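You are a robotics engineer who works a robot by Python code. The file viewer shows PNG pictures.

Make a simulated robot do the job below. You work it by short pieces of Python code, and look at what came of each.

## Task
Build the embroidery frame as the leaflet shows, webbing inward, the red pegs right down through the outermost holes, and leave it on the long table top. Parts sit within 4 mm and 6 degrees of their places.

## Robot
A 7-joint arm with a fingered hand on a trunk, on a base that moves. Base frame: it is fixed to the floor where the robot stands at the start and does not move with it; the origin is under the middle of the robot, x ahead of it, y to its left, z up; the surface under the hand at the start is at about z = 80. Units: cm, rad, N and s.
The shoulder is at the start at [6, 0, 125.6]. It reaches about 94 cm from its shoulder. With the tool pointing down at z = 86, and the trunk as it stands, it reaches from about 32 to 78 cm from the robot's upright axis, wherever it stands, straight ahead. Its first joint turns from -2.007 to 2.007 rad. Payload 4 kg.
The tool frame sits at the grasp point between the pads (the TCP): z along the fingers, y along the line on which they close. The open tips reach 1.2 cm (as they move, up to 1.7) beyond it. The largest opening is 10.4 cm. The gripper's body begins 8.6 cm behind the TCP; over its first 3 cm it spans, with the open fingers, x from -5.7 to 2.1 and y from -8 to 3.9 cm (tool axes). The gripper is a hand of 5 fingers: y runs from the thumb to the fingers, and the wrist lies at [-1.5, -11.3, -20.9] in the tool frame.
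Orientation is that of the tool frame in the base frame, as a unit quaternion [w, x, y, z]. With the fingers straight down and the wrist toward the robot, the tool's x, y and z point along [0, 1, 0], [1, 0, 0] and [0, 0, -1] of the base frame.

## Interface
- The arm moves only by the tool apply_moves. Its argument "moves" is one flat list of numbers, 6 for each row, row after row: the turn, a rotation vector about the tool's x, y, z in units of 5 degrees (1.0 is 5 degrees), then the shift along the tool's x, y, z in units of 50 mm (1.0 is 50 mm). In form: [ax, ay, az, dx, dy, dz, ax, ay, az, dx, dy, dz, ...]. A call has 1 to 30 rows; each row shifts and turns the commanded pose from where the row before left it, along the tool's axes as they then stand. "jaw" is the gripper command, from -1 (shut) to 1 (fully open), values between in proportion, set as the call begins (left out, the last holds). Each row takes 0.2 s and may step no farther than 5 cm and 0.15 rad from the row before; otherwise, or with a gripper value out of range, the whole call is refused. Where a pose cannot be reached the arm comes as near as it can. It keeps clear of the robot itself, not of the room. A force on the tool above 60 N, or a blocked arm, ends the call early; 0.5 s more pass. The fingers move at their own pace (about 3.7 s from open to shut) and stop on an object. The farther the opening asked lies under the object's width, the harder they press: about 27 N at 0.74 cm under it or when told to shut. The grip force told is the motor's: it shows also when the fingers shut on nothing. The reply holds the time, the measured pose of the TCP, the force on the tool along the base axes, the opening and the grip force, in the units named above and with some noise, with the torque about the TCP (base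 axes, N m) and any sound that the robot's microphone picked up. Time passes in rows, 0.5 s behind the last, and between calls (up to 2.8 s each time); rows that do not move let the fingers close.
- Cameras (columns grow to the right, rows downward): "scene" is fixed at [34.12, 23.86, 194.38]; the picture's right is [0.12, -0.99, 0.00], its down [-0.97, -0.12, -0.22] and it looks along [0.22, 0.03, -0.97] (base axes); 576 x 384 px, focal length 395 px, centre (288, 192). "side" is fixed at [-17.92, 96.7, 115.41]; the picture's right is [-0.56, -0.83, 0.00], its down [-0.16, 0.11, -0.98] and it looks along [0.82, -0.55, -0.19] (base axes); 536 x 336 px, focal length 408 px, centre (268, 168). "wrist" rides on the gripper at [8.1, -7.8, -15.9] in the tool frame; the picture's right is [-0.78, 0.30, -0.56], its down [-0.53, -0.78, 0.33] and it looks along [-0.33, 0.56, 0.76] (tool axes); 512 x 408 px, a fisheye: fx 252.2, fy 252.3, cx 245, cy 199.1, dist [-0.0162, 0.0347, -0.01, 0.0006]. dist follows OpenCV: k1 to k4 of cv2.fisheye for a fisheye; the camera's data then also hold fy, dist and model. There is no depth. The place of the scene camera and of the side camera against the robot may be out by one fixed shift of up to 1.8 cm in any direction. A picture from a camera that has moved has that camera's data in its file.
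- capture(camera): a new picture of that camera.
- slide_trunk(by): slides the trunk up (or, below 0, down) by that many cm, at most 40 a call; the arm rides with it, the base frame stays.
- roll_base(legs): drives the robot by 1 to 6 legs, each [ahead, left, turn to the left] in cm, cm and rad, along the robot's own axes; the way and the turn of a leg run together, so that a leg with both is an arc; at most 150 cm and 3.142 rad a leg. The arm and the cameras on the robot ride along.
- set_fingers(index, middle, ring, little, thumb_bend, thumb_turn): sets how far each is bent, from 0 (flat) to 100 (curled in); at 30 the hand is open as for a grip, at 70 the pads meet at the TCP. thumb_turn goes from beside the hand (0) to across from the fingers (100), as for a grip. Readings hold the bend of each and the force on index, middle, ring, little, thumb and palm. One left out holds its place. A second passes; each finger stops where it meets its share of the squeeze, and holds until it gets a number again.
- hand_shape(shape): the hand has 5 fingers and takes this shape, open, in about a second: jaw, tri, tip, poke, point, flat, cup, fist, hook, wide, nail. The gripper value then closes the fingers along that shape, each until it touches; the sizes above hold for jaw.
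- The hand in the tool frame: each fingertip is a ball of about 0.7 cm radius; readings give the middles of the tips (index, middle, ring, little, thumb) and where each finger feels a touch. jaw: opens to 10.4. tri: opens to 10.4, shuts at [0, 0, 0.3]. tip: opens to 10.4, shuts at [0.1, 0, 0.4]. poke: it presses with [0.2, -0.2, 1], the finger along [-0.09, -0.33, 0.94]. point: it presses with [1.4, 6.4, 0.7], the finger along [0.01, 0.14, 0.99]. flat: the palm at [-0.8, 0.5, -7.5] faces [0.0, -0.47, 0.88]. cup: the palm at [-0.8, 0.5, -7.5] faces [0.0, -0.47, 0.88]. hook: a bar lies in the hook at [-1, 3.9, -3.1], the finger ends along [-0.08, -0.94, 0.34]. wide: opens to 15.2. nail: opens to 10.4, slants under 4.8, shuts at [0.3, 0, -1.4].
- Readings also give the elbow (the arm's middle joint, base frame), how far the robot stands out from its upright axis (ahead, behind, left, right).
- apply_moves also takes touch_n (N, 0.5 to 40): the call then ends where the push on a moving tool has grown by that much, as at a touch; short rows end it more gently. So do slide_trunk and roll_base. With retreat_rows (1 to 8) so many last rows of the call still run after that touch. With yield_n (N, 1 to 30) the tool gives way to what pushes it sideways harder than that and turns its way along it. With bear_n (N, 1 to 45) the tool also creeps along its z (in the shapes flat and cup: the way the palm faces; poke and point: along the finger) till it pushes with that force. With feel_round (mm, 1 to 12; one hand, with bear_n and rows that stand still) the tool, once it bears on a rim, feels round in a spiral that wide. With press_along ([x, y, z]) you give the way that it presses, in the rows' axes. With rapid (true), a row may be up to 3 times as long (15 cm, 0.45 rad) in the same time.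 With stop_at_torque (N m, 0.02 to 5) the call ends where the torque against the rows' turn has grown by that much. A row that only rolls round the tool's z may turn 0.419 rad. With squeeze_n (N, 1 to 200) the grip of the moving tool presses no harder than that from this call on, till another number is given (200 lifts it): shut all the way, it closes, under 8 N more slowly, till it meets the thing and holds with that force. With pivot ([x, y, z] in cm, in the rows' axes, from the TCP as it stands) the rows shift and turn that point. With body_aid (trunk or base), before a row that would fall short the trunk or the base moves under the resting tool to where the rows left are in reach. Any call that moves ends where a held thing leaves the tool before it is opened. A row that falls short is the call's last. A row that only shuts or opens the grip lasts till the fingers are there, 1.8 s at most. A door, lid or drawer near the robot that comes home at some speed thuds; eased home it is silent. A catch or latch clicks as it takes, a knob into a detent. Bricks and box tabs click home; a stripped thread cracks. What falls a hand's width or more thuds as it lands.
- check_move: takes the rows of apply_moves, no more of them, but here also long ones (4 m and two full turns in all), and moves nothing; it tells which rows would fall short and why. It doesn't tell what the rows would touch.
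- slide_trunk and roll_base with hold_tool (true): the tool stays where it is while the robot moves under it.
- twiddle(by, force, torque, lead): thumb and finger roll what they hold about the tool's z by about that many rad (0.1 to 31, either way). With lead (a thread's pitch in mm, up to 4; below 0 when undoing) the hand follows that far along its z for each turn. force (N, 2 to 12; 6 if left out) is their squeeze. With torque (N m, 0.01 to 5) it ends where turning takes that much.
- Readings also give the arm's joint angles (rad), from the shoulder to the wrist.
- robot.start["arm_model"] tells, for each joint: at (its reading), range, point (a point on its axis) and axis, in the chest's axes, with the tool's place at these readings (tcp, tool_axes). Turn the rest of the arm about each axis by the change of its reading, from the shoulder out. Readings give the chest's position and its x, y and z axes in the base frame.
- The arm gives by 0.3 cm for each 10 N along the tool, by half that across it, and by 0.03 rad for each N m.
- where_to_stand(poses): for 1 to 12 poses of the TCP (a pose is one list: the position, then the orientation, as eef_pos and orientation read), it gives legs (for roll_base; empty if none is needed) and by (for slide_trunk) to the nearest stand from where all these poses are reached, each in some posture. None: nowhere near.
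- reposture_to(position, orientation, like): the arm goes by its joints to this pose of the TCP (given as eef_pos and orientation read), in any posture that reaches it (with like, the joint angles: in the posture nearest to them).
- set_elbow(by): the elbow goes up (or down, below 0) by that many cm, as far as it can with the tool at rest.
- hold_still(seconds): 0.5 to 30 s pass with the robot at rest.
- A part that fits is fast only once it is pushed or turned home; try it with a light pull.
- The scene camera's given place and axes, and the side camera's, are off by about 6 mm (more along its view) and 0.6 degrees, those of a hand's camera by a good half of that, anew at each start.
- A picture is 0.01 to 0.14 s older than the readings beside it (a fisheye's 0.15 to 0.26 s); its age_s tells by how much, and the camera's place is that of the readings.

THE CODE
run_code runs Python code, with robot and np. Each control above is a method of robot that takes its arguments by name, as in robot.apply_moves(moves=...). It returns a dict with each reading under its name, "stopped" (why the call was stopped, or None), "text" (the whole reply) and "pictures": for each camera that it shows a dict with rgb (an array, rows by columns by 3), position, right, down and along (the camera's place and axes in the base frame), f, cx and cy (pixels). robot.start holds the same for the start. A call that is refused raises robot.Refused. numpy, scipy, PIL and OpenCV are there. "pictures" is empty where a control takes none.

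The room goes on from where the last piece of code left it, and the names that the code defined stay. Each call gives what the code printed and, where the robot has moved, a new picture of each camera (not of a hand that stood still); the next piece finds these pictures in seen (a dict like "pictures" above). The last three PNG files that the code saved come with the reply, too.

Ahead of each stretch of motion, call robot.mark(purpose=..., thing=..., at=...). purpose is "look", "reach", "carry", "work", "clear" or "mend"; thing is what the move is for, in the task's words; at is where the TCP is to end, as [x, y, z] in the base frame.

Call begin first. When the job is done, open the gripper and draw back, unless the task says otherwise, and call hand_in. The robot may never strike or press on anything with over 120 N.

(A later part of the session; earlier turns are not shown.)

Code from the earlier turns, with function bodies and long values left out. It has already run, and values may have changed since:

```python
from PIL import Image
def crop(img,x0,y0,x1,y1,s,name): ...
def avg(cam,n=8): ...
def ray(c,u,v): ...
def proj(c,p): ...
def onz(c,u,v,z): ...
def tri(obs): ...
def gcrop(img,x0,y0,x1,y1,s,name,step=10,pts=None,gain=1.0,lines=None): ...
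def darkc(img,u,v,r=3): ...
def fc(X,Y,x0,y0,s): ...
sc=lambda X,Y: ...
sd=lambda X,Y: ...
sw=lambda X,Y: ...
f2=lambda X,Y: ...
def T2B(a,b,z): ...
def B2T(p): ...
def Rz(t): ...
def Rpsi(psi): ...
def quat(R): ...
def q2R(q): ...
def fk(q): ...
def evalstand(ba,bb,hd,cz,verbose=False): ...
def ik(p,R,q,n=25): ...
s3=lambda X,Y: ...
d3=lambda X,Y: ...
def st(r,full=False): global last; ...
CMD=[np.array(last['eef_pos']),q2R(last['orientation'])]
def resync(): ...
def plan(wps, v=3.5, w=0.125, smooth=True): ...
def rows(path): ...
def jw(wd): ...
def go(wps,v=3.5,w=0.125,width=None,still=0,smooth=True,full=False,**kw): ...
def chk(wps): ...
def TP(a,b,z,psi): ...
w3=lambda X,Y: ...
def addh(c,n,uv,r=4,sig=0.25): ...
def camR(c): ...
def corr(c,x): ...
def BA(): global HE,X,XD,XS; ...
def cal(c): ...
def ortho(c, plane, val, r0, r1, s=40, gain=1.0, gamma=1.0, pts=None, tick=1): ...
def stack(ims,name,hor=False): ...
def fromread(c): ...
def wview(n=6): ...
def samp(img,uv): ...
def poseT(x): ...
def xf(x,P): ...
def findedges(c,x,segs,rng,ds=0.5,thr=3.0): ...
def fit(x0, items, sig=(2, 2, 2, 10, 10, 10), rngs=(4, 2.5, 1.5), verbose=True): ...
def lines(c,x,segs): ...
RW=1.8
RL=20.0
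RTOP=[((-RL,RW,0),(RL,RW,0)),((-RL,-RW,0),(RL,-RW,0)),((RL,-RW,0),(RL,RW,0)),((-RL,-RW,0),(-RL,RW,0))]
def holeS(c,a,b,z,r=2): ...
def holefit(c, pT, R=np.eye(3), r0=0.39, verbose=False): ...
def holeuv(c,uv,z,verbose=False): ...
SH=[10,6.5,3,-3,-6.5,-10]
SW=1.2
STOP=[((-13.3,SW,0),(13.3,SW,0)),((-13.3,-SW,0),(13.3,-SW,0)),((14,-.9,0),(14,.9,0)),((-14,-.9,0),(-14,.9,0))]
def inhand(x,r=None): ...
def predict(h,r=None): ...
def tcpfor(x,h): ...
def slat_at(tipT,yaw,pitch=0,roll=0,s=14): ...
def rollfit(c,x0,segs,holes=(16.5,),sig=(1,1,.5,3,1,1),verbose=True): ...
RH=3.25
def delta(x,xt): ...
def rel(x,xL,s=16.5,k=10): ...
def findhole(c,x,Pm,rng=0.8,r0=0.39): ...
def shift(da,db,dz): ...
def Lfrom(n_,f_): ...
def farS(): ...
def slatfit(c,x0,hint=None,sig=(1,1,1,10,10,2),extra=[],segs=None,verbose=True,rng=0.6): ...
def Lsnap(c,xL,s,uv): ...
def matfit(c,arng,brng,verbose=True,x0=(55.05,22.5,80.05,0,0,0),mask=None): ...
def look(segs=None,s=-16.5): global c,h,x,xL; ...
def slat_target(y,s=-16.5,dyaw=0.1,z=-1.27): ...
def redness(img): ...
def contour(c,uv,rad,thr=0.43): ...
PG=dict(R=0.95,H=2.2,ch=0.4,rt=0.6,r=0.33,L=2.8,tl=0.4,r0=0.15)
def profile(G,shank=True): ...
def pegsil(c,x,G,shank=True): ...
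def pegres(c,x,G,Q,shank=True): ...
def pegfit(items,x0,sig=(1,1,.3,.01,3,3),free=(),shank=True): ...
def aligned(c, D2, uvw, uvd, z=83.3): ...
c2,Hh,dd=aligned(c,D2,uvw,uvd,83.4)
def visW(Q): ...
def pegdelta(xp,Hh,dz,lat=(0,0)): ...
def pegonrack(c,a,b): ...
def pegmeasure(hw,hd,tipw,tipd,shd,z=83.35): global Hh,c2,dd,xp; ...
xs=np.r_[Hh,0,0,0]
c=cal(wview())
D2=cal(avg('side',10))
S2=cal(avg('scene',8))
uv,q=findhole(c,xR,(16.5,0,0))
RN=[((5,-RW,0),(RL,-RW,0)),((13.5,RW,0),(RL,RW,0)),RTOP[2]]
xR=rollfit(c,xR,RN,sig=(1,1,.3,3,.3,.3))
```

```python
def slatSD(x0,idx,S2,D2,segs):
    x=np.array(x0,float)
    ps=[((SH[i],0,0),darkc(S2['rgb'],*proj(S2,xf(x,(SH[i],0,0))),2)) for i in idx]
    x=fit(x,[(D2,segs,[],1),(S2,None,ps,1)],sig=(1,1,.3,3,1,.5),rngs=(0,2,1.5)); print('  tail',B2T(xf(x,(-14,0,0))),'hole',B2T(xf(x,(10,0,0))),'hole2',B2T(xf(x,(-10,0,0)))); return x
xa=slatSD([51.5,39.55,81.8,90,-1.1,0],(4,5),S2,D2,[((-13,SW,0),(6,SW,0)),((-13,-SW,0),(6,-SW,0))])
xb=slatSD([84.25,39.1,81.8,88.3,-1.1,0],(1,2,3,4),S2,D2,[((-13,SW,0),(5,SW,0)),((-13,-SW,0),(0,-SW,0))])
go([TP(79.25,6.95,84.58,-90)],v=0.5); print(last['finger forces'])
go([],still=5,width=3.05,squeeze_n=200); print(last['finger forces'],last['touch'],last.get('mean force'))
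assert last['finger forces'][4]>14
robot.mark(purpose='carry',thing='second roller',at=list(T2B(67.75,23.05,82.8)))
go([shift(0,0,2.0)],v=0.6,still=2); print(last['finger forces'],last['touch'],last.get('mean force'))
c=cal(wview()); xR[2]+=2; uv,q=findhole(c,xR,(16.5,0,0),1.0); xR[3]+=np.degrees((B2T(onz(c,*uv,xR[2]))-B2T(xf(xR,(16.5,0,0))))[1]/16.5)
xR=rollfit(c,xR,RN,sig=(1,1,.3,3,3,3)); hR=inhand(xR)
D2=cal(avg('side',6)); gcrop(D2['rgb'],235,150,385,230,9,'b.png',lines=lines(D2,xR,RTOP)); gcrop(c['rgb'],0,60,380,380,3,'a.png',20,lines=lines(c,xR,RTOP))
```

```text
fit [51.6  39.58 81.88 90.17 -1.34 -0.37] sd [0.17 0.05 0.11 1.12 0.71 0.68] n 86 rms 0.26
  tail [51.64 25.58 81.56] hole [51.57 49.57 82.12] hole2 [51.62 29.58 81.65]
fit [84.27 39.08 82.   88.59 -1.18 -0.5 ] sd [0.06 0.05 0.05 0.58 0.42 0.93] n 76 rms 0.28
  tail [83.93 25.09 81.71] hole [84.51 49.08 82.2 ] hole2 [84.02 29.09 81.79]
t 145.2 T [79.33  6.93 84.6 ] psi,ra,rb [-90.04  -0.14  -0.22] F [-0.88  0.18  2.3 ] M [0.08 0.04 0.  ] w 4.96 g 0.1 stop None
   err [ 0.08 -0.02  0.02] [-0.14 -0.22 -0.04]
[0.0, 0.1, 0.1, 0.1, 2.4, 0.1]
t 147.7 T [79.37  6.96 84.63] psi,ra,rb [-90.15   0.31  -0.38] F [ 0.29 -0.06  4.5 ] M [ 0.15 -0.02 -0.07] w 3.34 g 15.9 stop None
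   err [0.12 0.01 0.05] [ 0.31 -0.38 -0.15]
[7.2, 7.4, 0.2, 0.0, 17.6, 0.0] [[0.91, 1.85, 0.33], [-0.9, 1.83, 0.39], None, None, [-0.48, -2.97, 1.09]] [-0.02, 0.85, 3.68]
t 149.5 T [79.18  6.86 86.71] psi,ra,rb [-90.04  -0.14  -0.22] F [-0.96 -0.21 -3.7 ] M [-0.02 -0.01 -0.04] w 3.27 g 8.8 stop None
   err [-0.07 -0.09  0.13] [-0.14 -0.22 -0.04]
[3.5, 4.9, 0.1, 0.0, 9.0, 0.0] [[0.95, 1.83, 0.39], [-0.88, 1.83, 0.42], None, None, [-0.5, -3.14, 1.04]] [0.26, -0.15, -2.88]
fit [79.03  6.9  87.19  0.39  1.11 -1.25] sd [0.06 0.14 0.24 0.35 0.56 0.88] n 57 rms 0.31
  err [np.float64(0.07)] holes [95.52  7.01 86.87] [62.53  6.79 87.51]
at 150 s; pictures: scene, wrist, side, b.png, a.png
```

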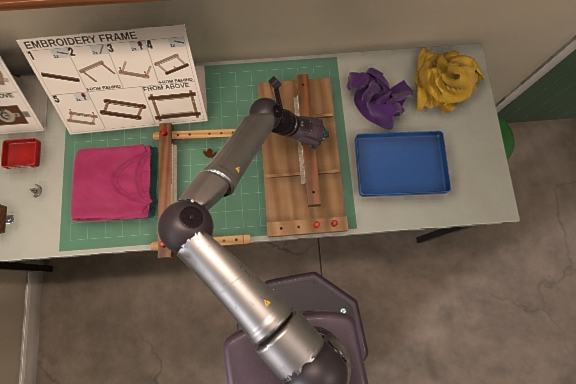

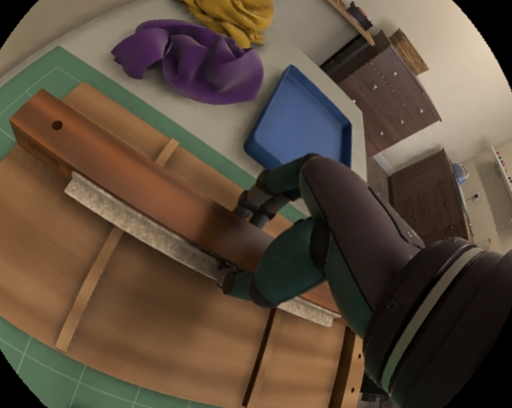

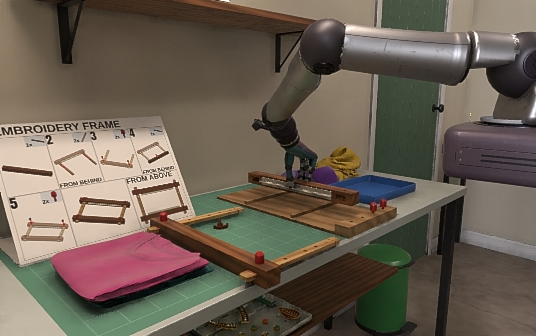

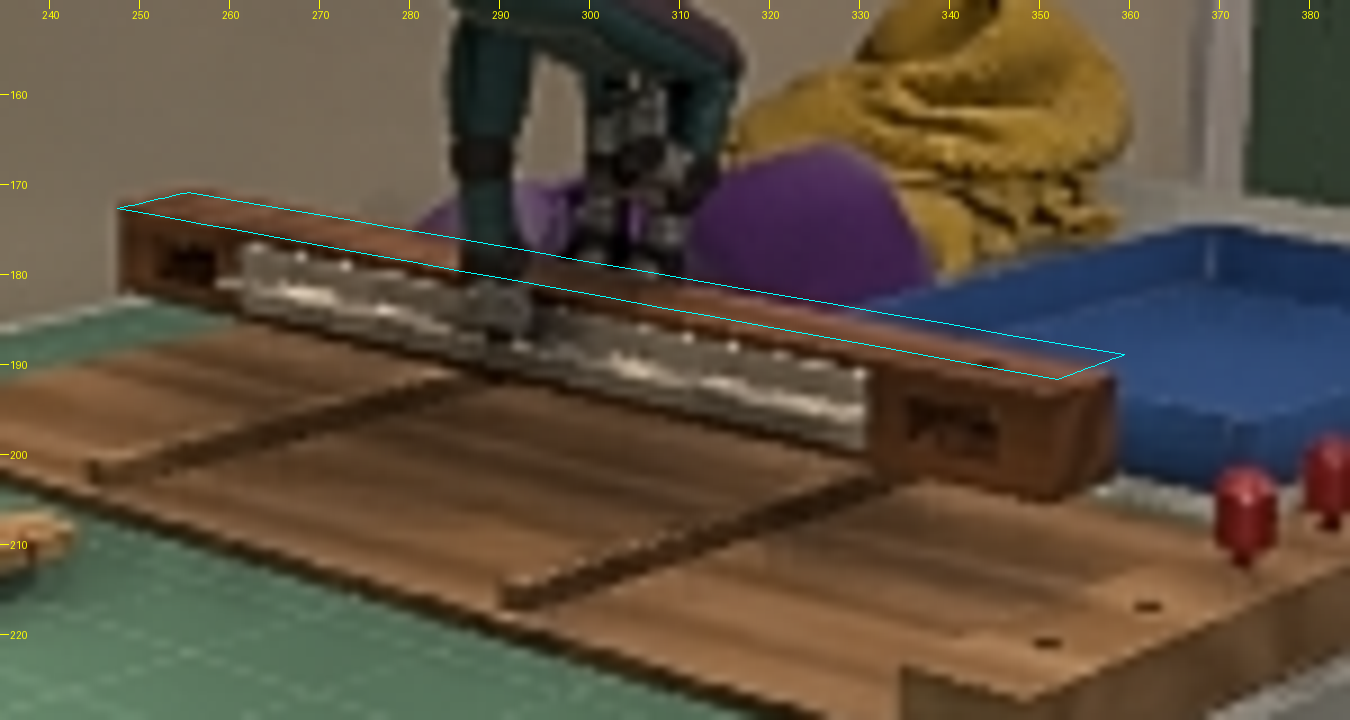

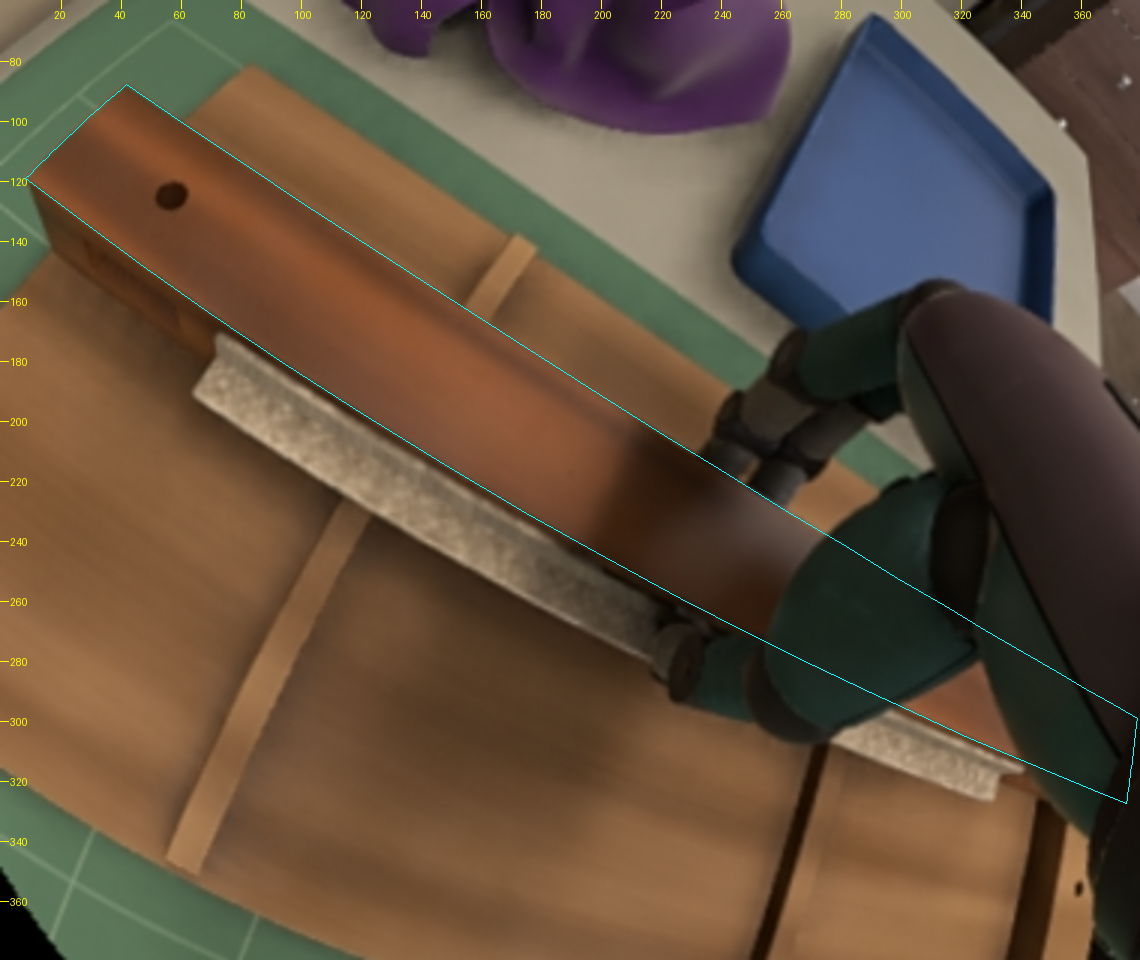

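```python
go([],still=2,jaw=-1); assert last['finger forces'][4]>14
go([TP(77,14,86.8,-90.3),TP(68.5,22.5,86.3,-90.9),TP(67.95,23.1,85.6,-90.9)],v=1.8,still=3)
def lookR(x0=None,sig=(1,1,.3,3,3,3),sd=True):
    global c,S2,D2,xR,hR,xRs
    c=cal(wview()); S2=cal(avg('scene',6)); D2=cal(avg('side',6))
    xR=predict(hR) if x0 is None else np.array(x0,float)
    uv,q=findhole(c,xR,(16.5,0,0),1.0); xR[3]+=np.degrees((B2T(onz(c,*uv,B2T(xf(xR,(16.5,0,0)))[2]))-B2T(xf(xR,(16.5,0,0))))[1]/16.5)
    xR=fit(xR,[(c,RN+[((-12,RW,0),(-7,RW,0))],[((16.5,0,0),uv)],1.5)],sig=sig,rngs=(3,2,1.5)); hR=inhand(xR)
    print('  R holes (wrist)',B2T(xf(xR,(-16.5,0,0))),B2T(xf(xR,(16.5,0,0))))
lookR()
ortho(S2,'z',xR[2],(42,96),(12,58),22,tick=2).save('c.png')
gcrop(D2['rgb'],205,160,380,260,8,'b.png',lines=lines(D2,xR,RTOP)); gcrop(c['rgb'],0,0,512,408,2.8,'a.png',20,lines=lines(c,xR,RTOP)+lines(c,xa,STOP)+lines(c,xb,STOP))
```

```text
t 150.4 T [79.17  6.86 86.7 ] psi,ra,rb [-90.04  -0.14  -0.22] F [-0.41  0.49 -3.  ] M [-0.01  0.    0.03] w 2.62 g 26.6 stop None
   err [-0.08 -0.09  0.12] [-0.14 -0.22 -0.04]
t 153.7 T [67.93 23.02 85.6 ] psi,ra,rb [-90.85   0.23  -0.02] F [-0.35 -0.23 -2.  ] M [-0.04  0.03  0.01] w 2.45 g 27.7 stop None
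   err [-0.02 -0.08  0.  ] [ 0.23 -0.02  0.05]
fit [67.79 23.21 86.24 -1.15  1.72 -1.94] sd [0.06 0.1  0.21 0.24 0.47 0.9 ] n 57 rms 0.46
  R holes (wrist) [51.31 23.54 86.73] [84.28 22.88 85.74]
at 154 s; pictures: scene, wrist, side, c.png, b.png, a.png
```

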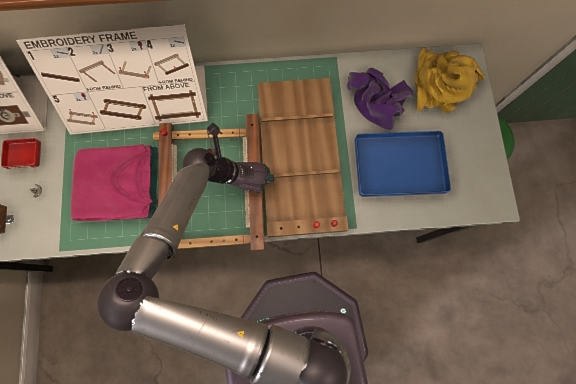

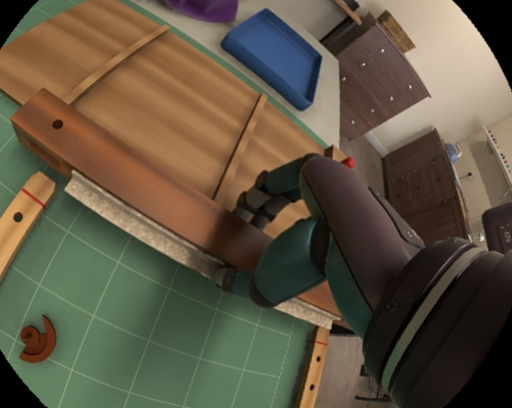

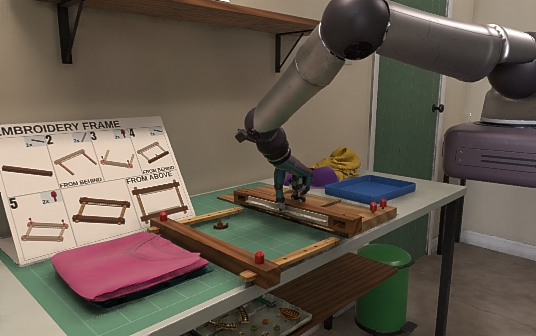

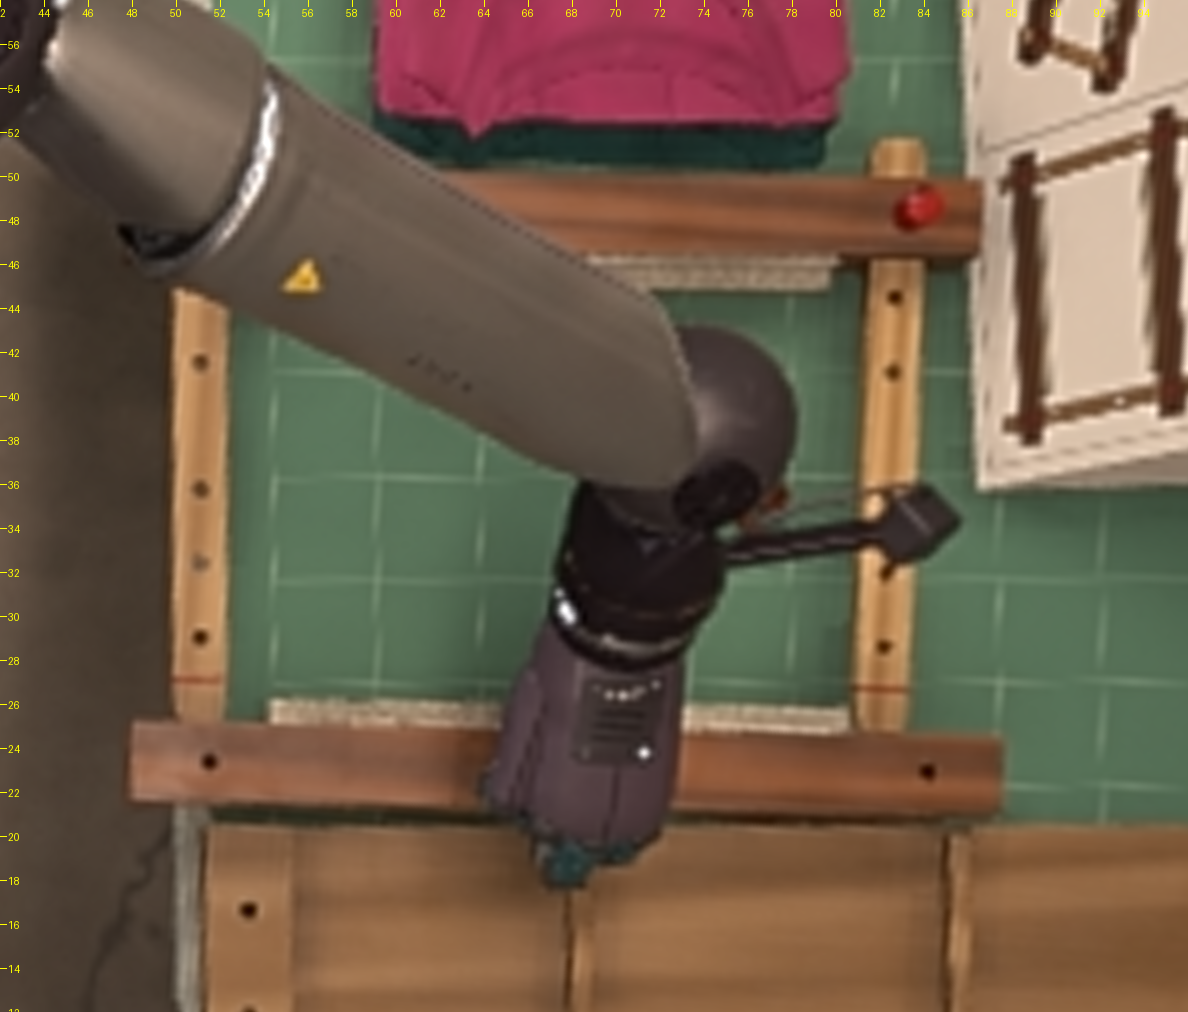

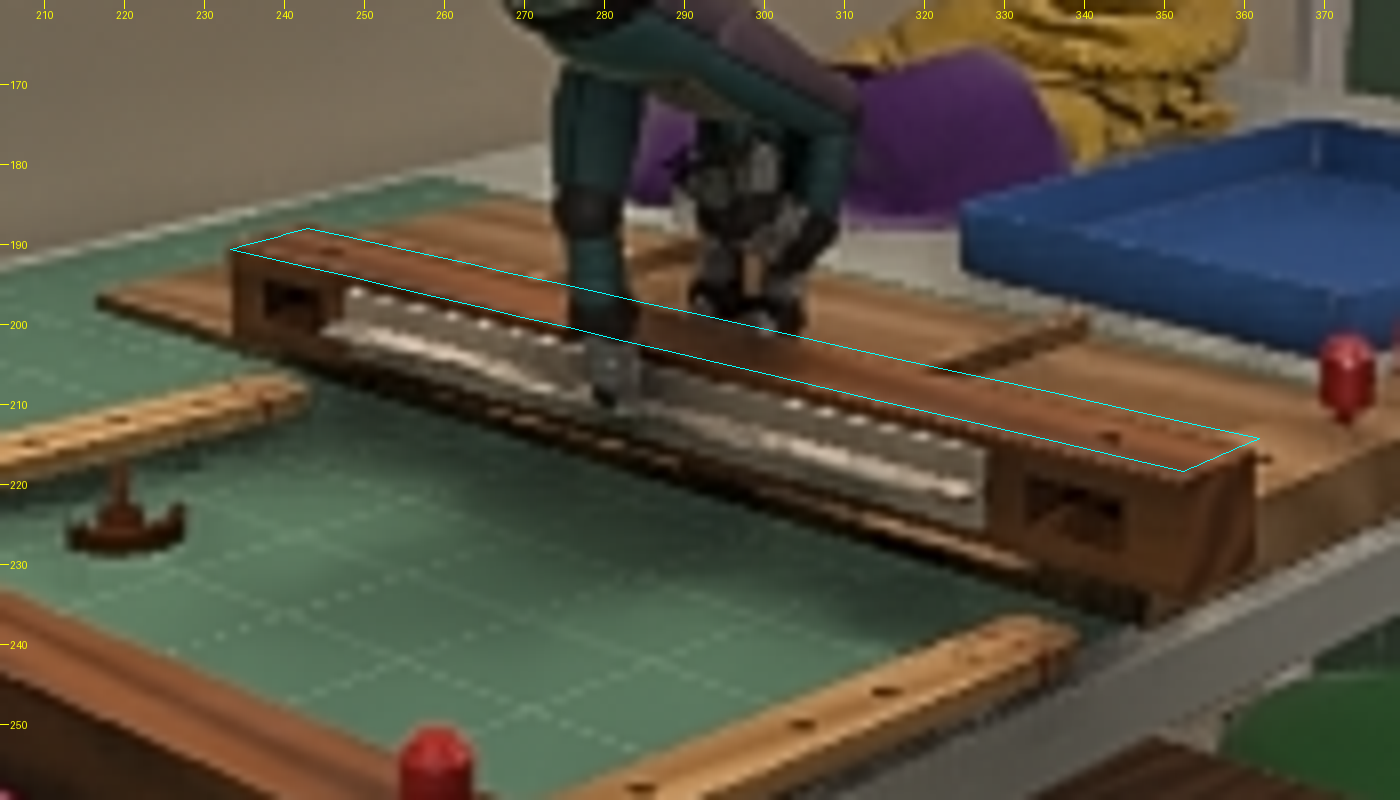

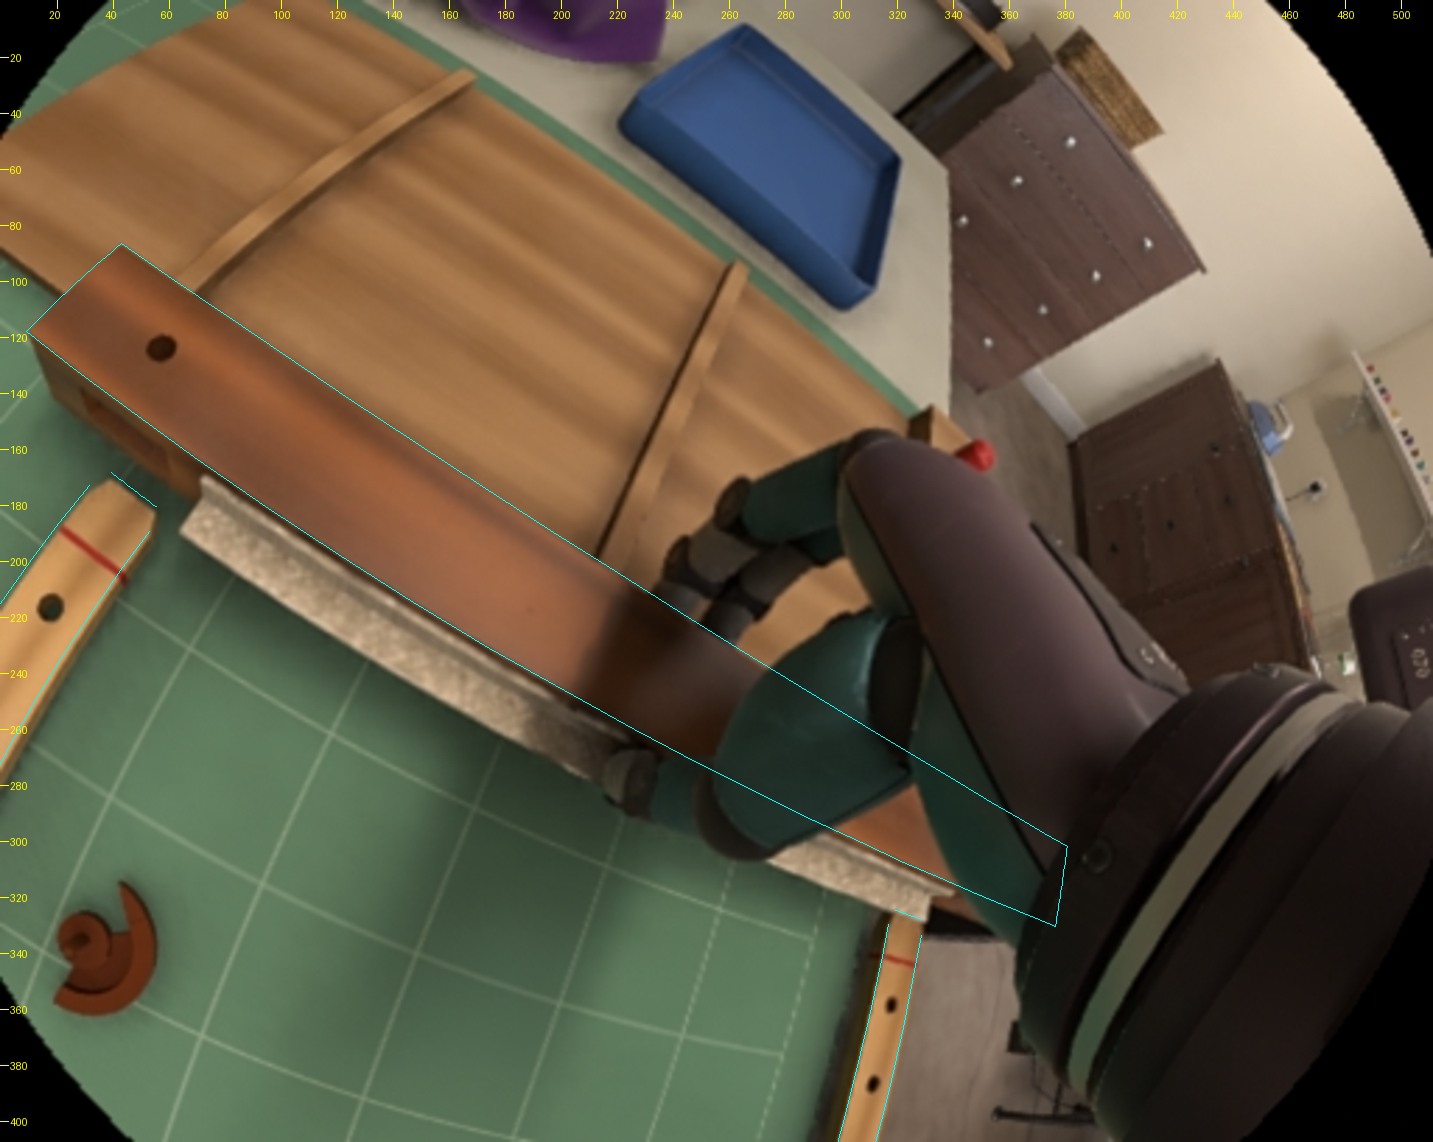

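```python
RSD=[((-RL,RW,0),(-13.7,RW,0)),((13.7,RW,0),(RL,RW,0)),((-RL,-RW,0),(-6,-RW,0)),((7,-RW,0),(RL,-RW,0)),((-RL,-RW,0),(-RL,-RW,-RH))]
def fitSD(sig=(1,1,.5,3,2,.5)):
    global xRs
    ps=[((s,0,0),darkc(S2['rgb'],*proj(S2,xf(xR,(s,0,0))),2)) for s in (16.5,-16.5)]
    xRs=fit(np.r_[xR[:4],0.3,xR[5]/2],[(D2,RSD,[],1),(S2,None,ps,1)],sig=sig,rngs=(0,2,1.5)); print('  R holes (scene)',B2T(xf(xRs,(-16.5,0,0))),B2T(xf(xRs,(16.5,0,0))))
fitSD()
n_,f_=B2T(xf(xRs,(-16.5,0,0))),B2T(xf(xRs,(16.5,0,0))); assert 22.8<n_[1]<23.7 and 22.7<f_[1]<23.2
go([shift(-0.03,-0.1,-1.0),shift(-0.05,-0.1,-2.75)],v=0.3,still=3); print(last.get('mean force'))
lookR(); fitSD()
gcrop(D2['rgb'],205,170,380,270,8,'b.png',lines=lines(D2,xRs,RTOP)); gcrop(c['rgb'],0,80,150,240,7,'a.png',20,gain=1.5); gcrop(D2['rgb'],310,215,370,255,22,'c.png',gain=1.6)
```

```text
fit [67.95 23.17 86.12 -0.74  0.88 -1.33] sd [0.07 0.05 0.03 0.16 0.12 0.63] n 88 rms 0.46
  R holes (scene) [51.46 23.38 86.38] [84.45 22.95 85.87]
t 156.6 T [67.88 23.09 82.92] psi,ra,rb [-90.85   0.23  -0.02] F [-0.2  -0.47 -3.9 ] M [-0.01 -0.03  0.02] w 2.45 g 26.9 stop None
   err [-0.02  0.09  0.07] [ 0.23 -0.02  0.05]
[-0.2, 0.14, -2.81]
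fit [67.66 23.51 83.88 -0.33  1.51 -1.68] sd [0.06 0.08 0.2  0.19 0.47 0.99] n 68 rms 0.45
  R holes (wrist) [51.17 23.61 84.31] [84.15 23.42 83.44]
fit [67.77 23.2  83.74  0.56  1.13 -0.89] sd [0.07 0.07 0.04 0.23 0.16 0.46] n 91 rms 0.76
  R holes (scene) [51.27 23.04 84.07] [84.26 23.36 83.42]
at 157 s; pictures: scene, wrist, side, b.png, a.png, c.png
```

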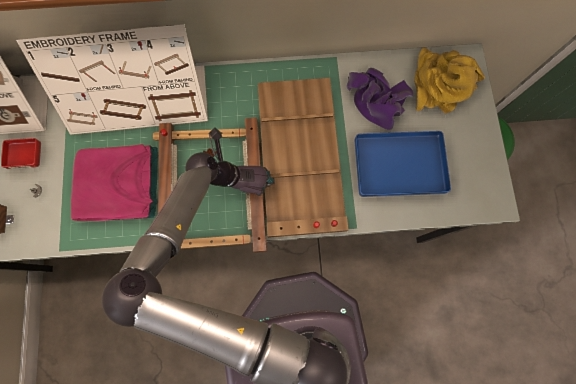

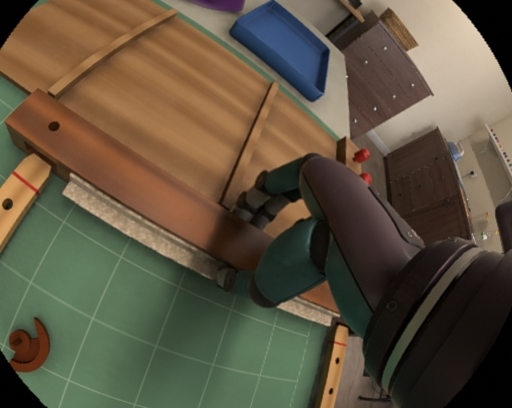

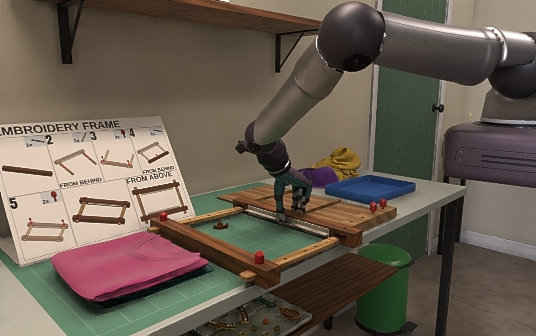

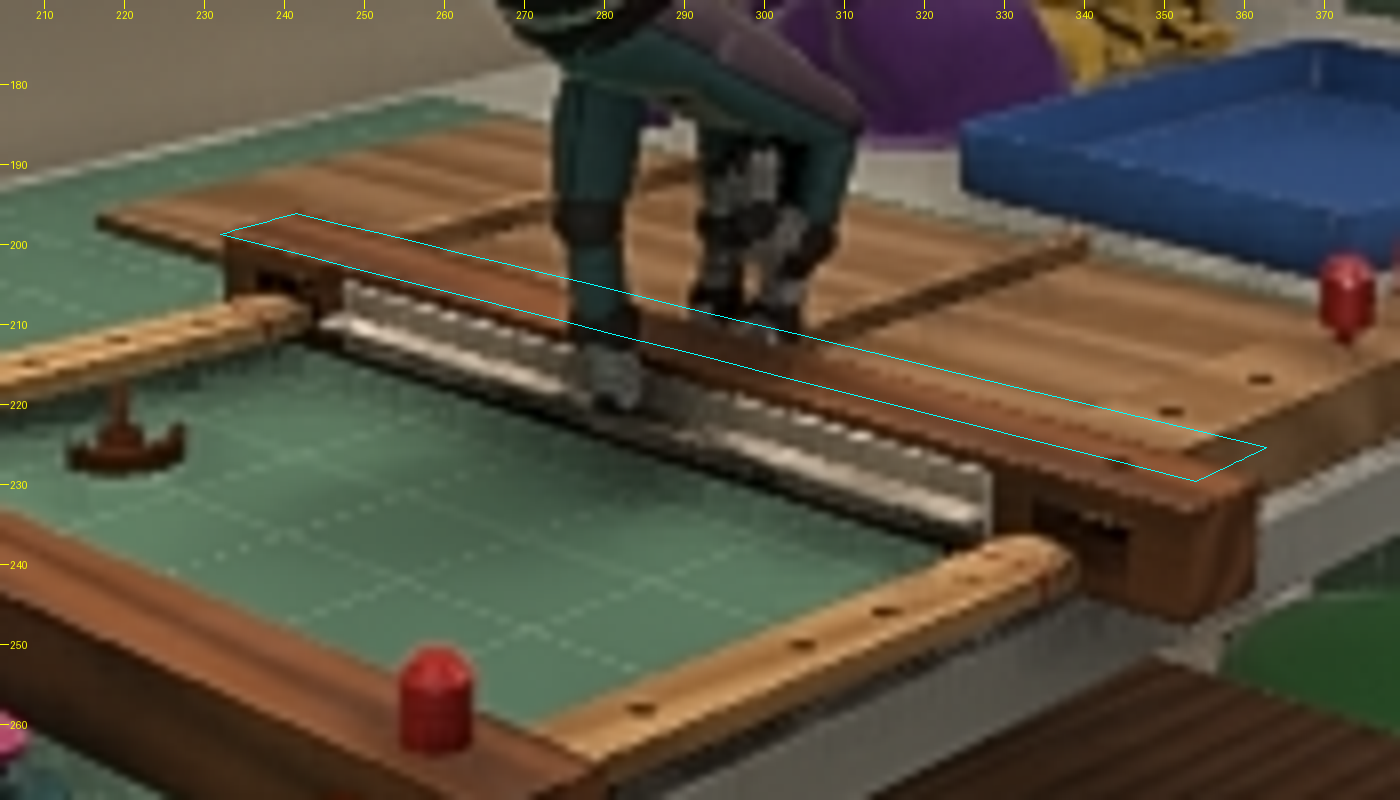

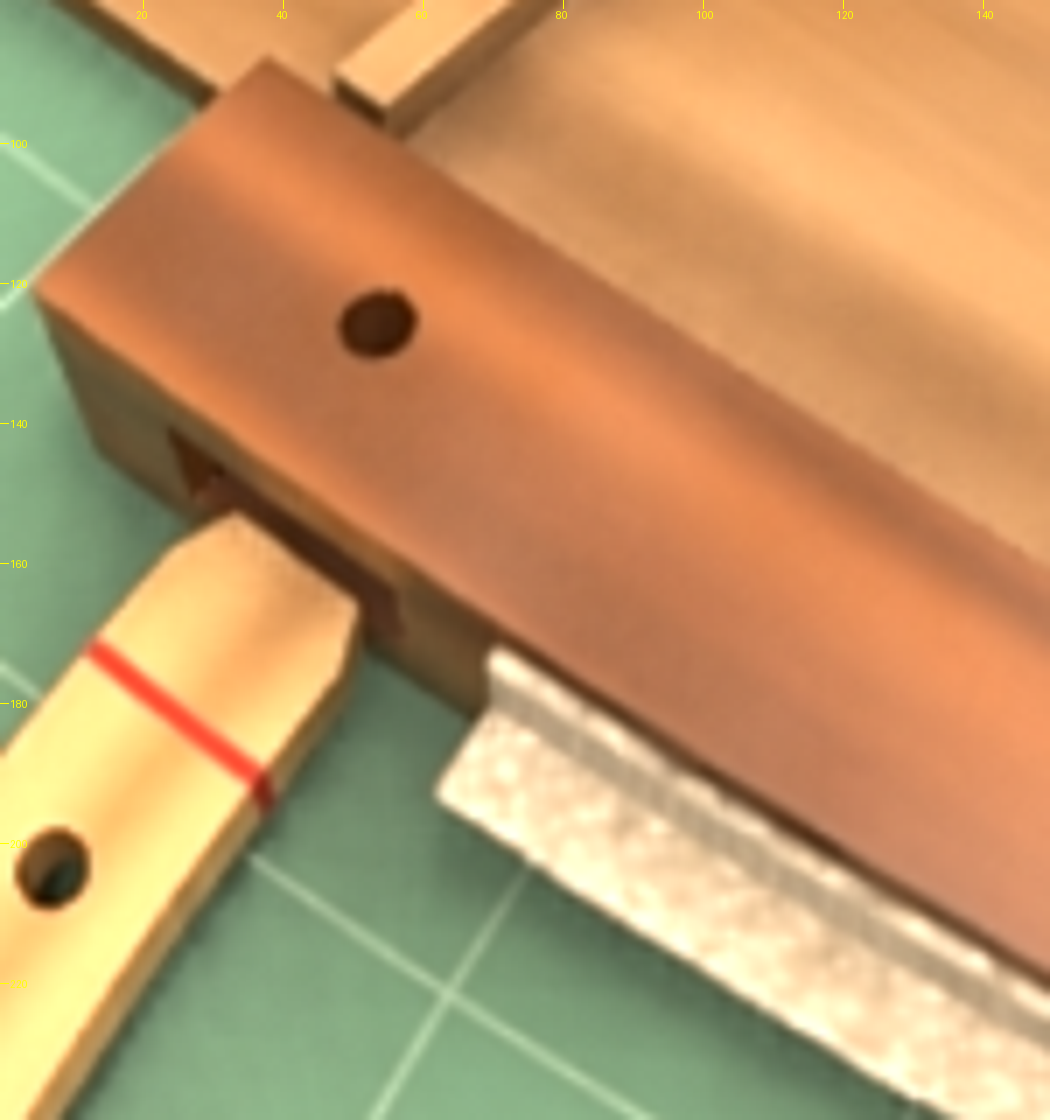

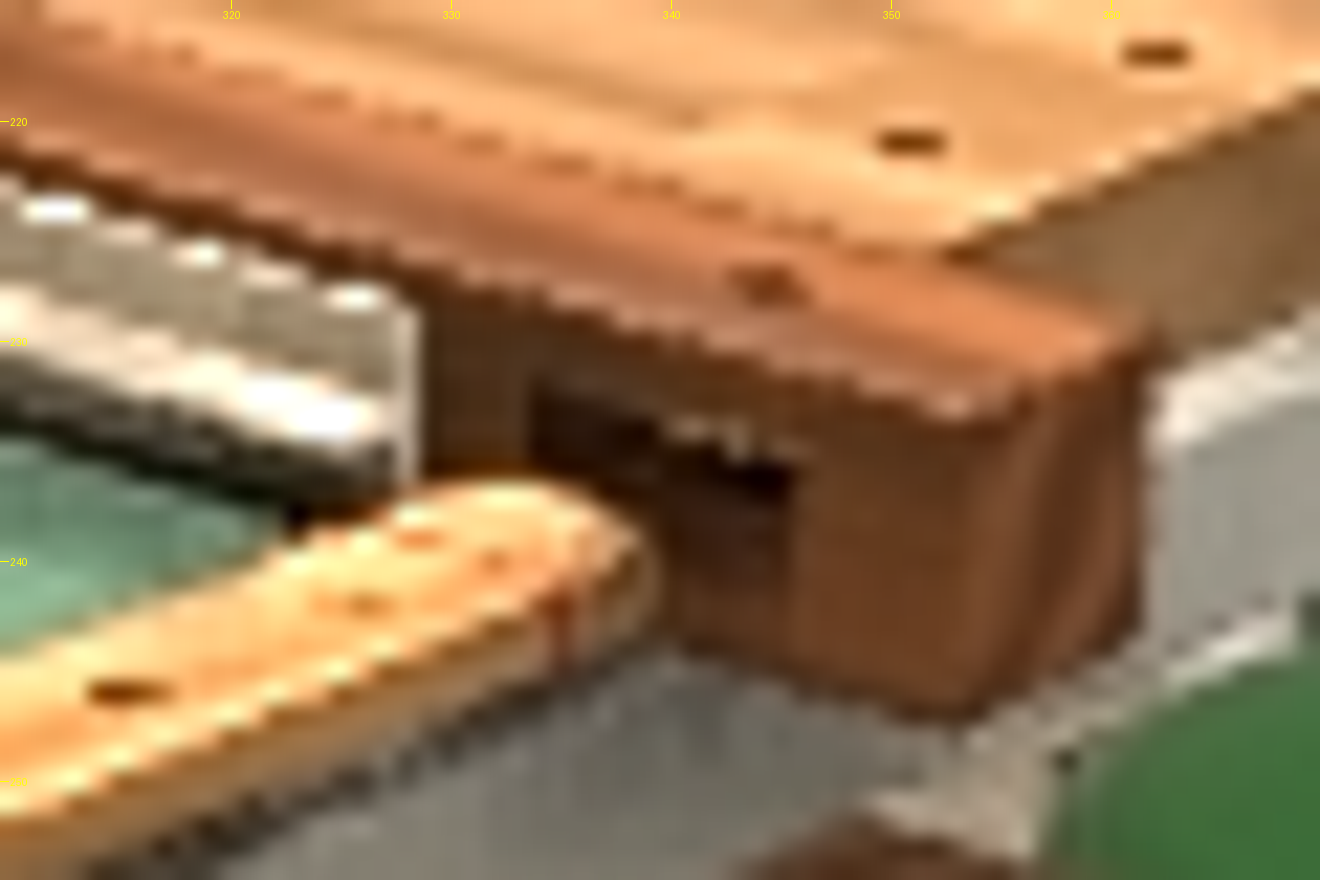

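```python
import inspect
c=cal(wview()); S2=cal(avg('scene',6)); D2=cal(avg('side',6))
Image.fromarray(np.asarray(c['rgb']).astype(np.uint8)).resize((1024,816),Image.BICUBIC).save('a.png')
u,v=proj(S2,T2B(68,32,82)); print(u,v)
gcrop(S2['rgb'],int(u)-85,int(v)-85,int(u)+115,int(v)+85,5,'b.png')
u,v=proj(D2,T2B(66,32,82)); print(u,v)
gcrop(D2['rgb'],int(u)-100,int(v)-50,int(u)+100,int(v)+60,6,'c.png')
```

```text
224.80130672422337 184.00777527027657
270.216315854111 227.10046777944228
at 157 s; pictures: a.png, b.png, c.png
```

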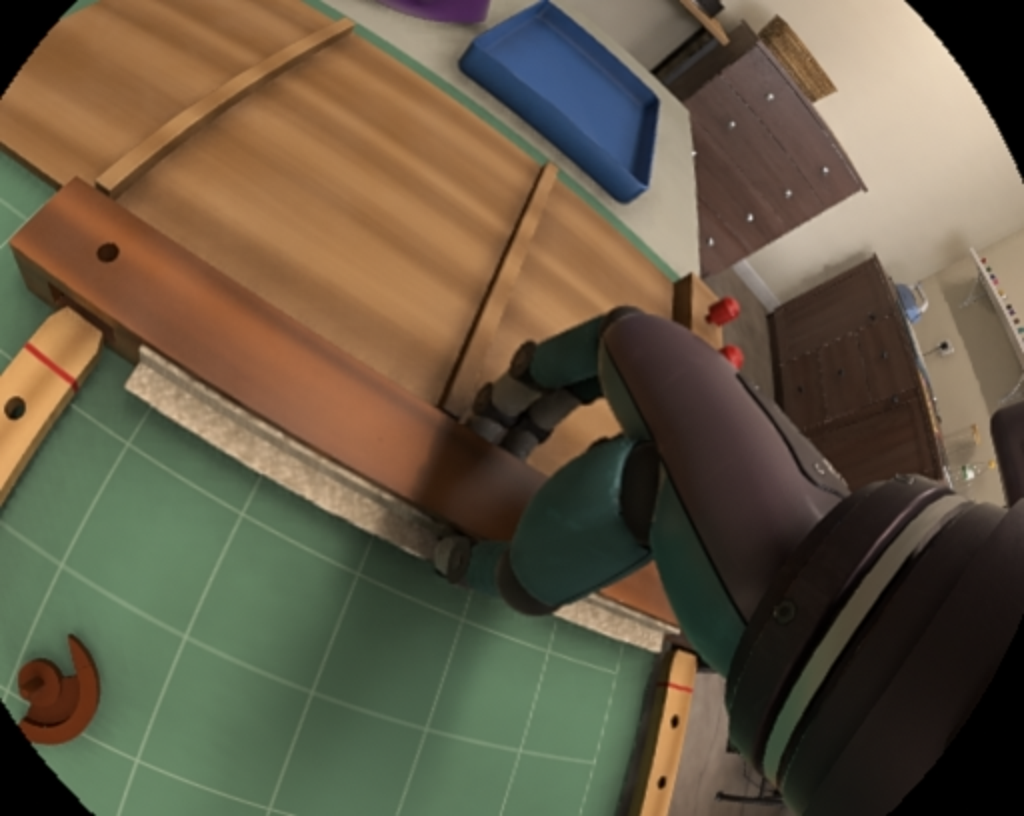

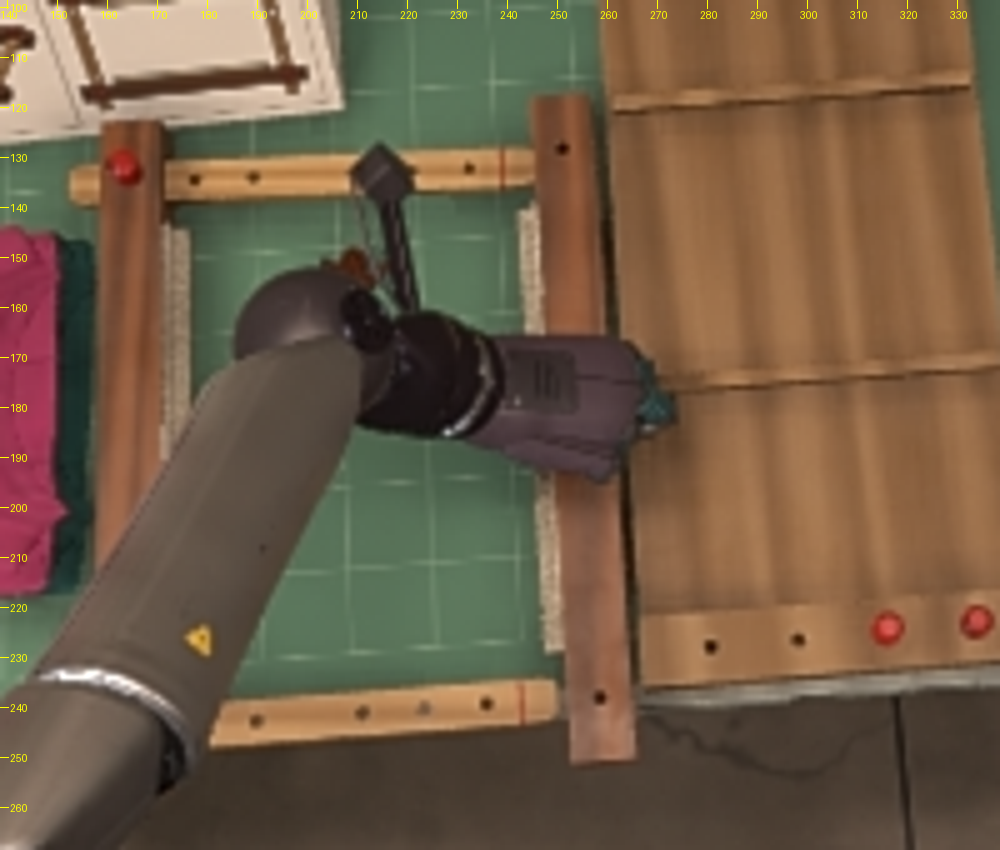

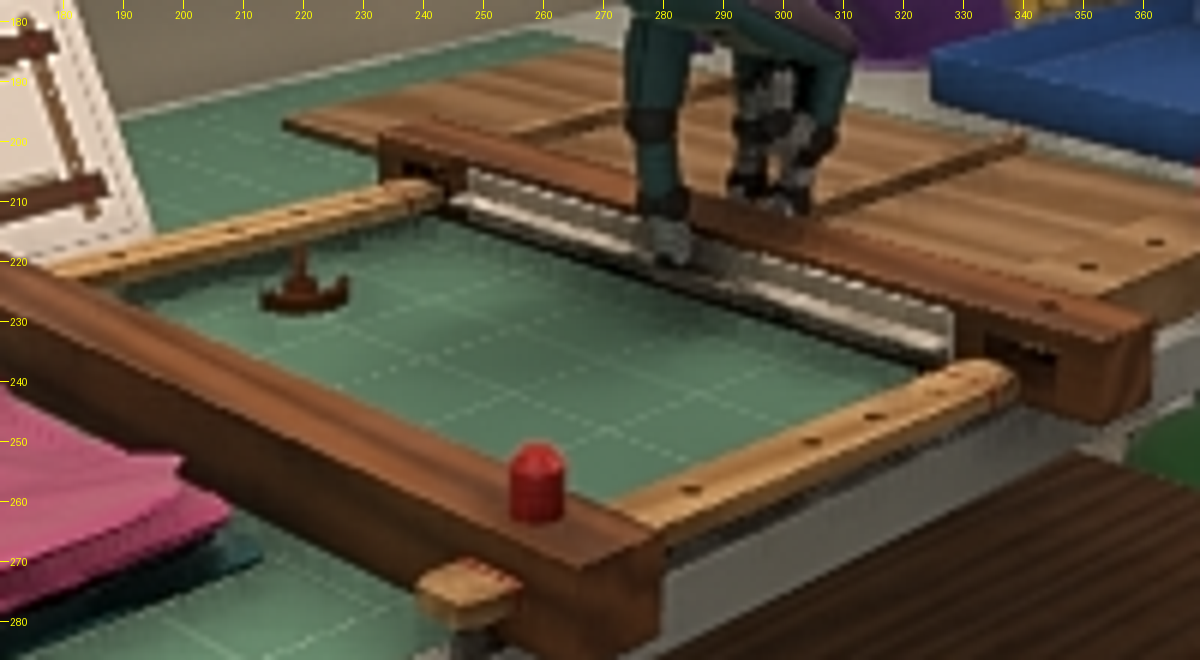

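```python
robot.mark(purpose='carry',thing='second roller',at=list(CMD[0]+T2B(0.05,0,-0.35)))
r=go([shift(0.05,0,-0.35)],v=0.2,still=3)
print(r['text'])
c=cal(wview()); S2=cal(avg('scene',6)); D2=cal(avg('side',8))
gcrop(c['rgb'],0,80,110,230,7,'a.png',gain=1.5)
gcrop(D2['rgb'],305,218,370,258,16,'b.png',gain=1.7)
gcrop(D2['rgb'],215,188,270,222,18,'c.png',gain=1.7)
```

```text
t 158.0 T [67.91 23.07 82.89] psi,ra,rb [-91.07   0.35   0.08] F [-2.57  0.42  7.2 ] M [ 0.14  0.01 -0.02] w 2.46 g 27.2 stop None
   err [-0.04  0.07  0.39] [ 0.35  0.08 -0.17]
clock: 158.0
eef_pos: [62.01, 36.04, 82.89]
orientation: [-0.003, 0.996, 0.09, -0.001]
ft_force: [-2.6, -0.1, 7.2]
mean force: [-2.24, 0.06, 5.88]
ft_torque: [0.13, 0.04, -0.02]
width: 2.46
finger_force: 27.2
shape: tri
bend: [59.0, 59.0, 100.0, 100.0, 56.0, 100.0]
finger forces: [11.7, 13.1, 0.0, 0.0, 26.7, 0.0]
fingertips: [[0.89, 2.13, 0.41], [-0.83, 2.07, 0.32], [-2.53, -0.4, -6.47], [-3.71, -0.6, -6.97], [-0.13, -2.93, 0.39]]
touch: [[0.95, 1.76, 0.38], [-0.91, 1.74, 0.37], -, -, [-0.64, -3.08, 1.06]]
joint angles: [-1.0, 1.48, -1.026, 1.487, 0.661, 0.981, 1.691]
elbow: [28.37, 49.9, 121.48]
joints allow a turn about the tool's z of: [1.745, -6.283]
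trunk travel left (down, up): [-76.5, 22.5]
robot x, y, heading: [13.51, 14.24, 0.306]
stands out: [57.1, 27.6, 37.3, 27.6]
chest position: [13.63, 14.71, 118.5]
chest axes: [[0.9538, 0.3006, -0.0009], [-0.3006, 0.9538, -0.0018], [0.0003, 0.002, 1.0]]
at 158 s; pictures: scene, wrist, side, a.png, b.png, c.png
```

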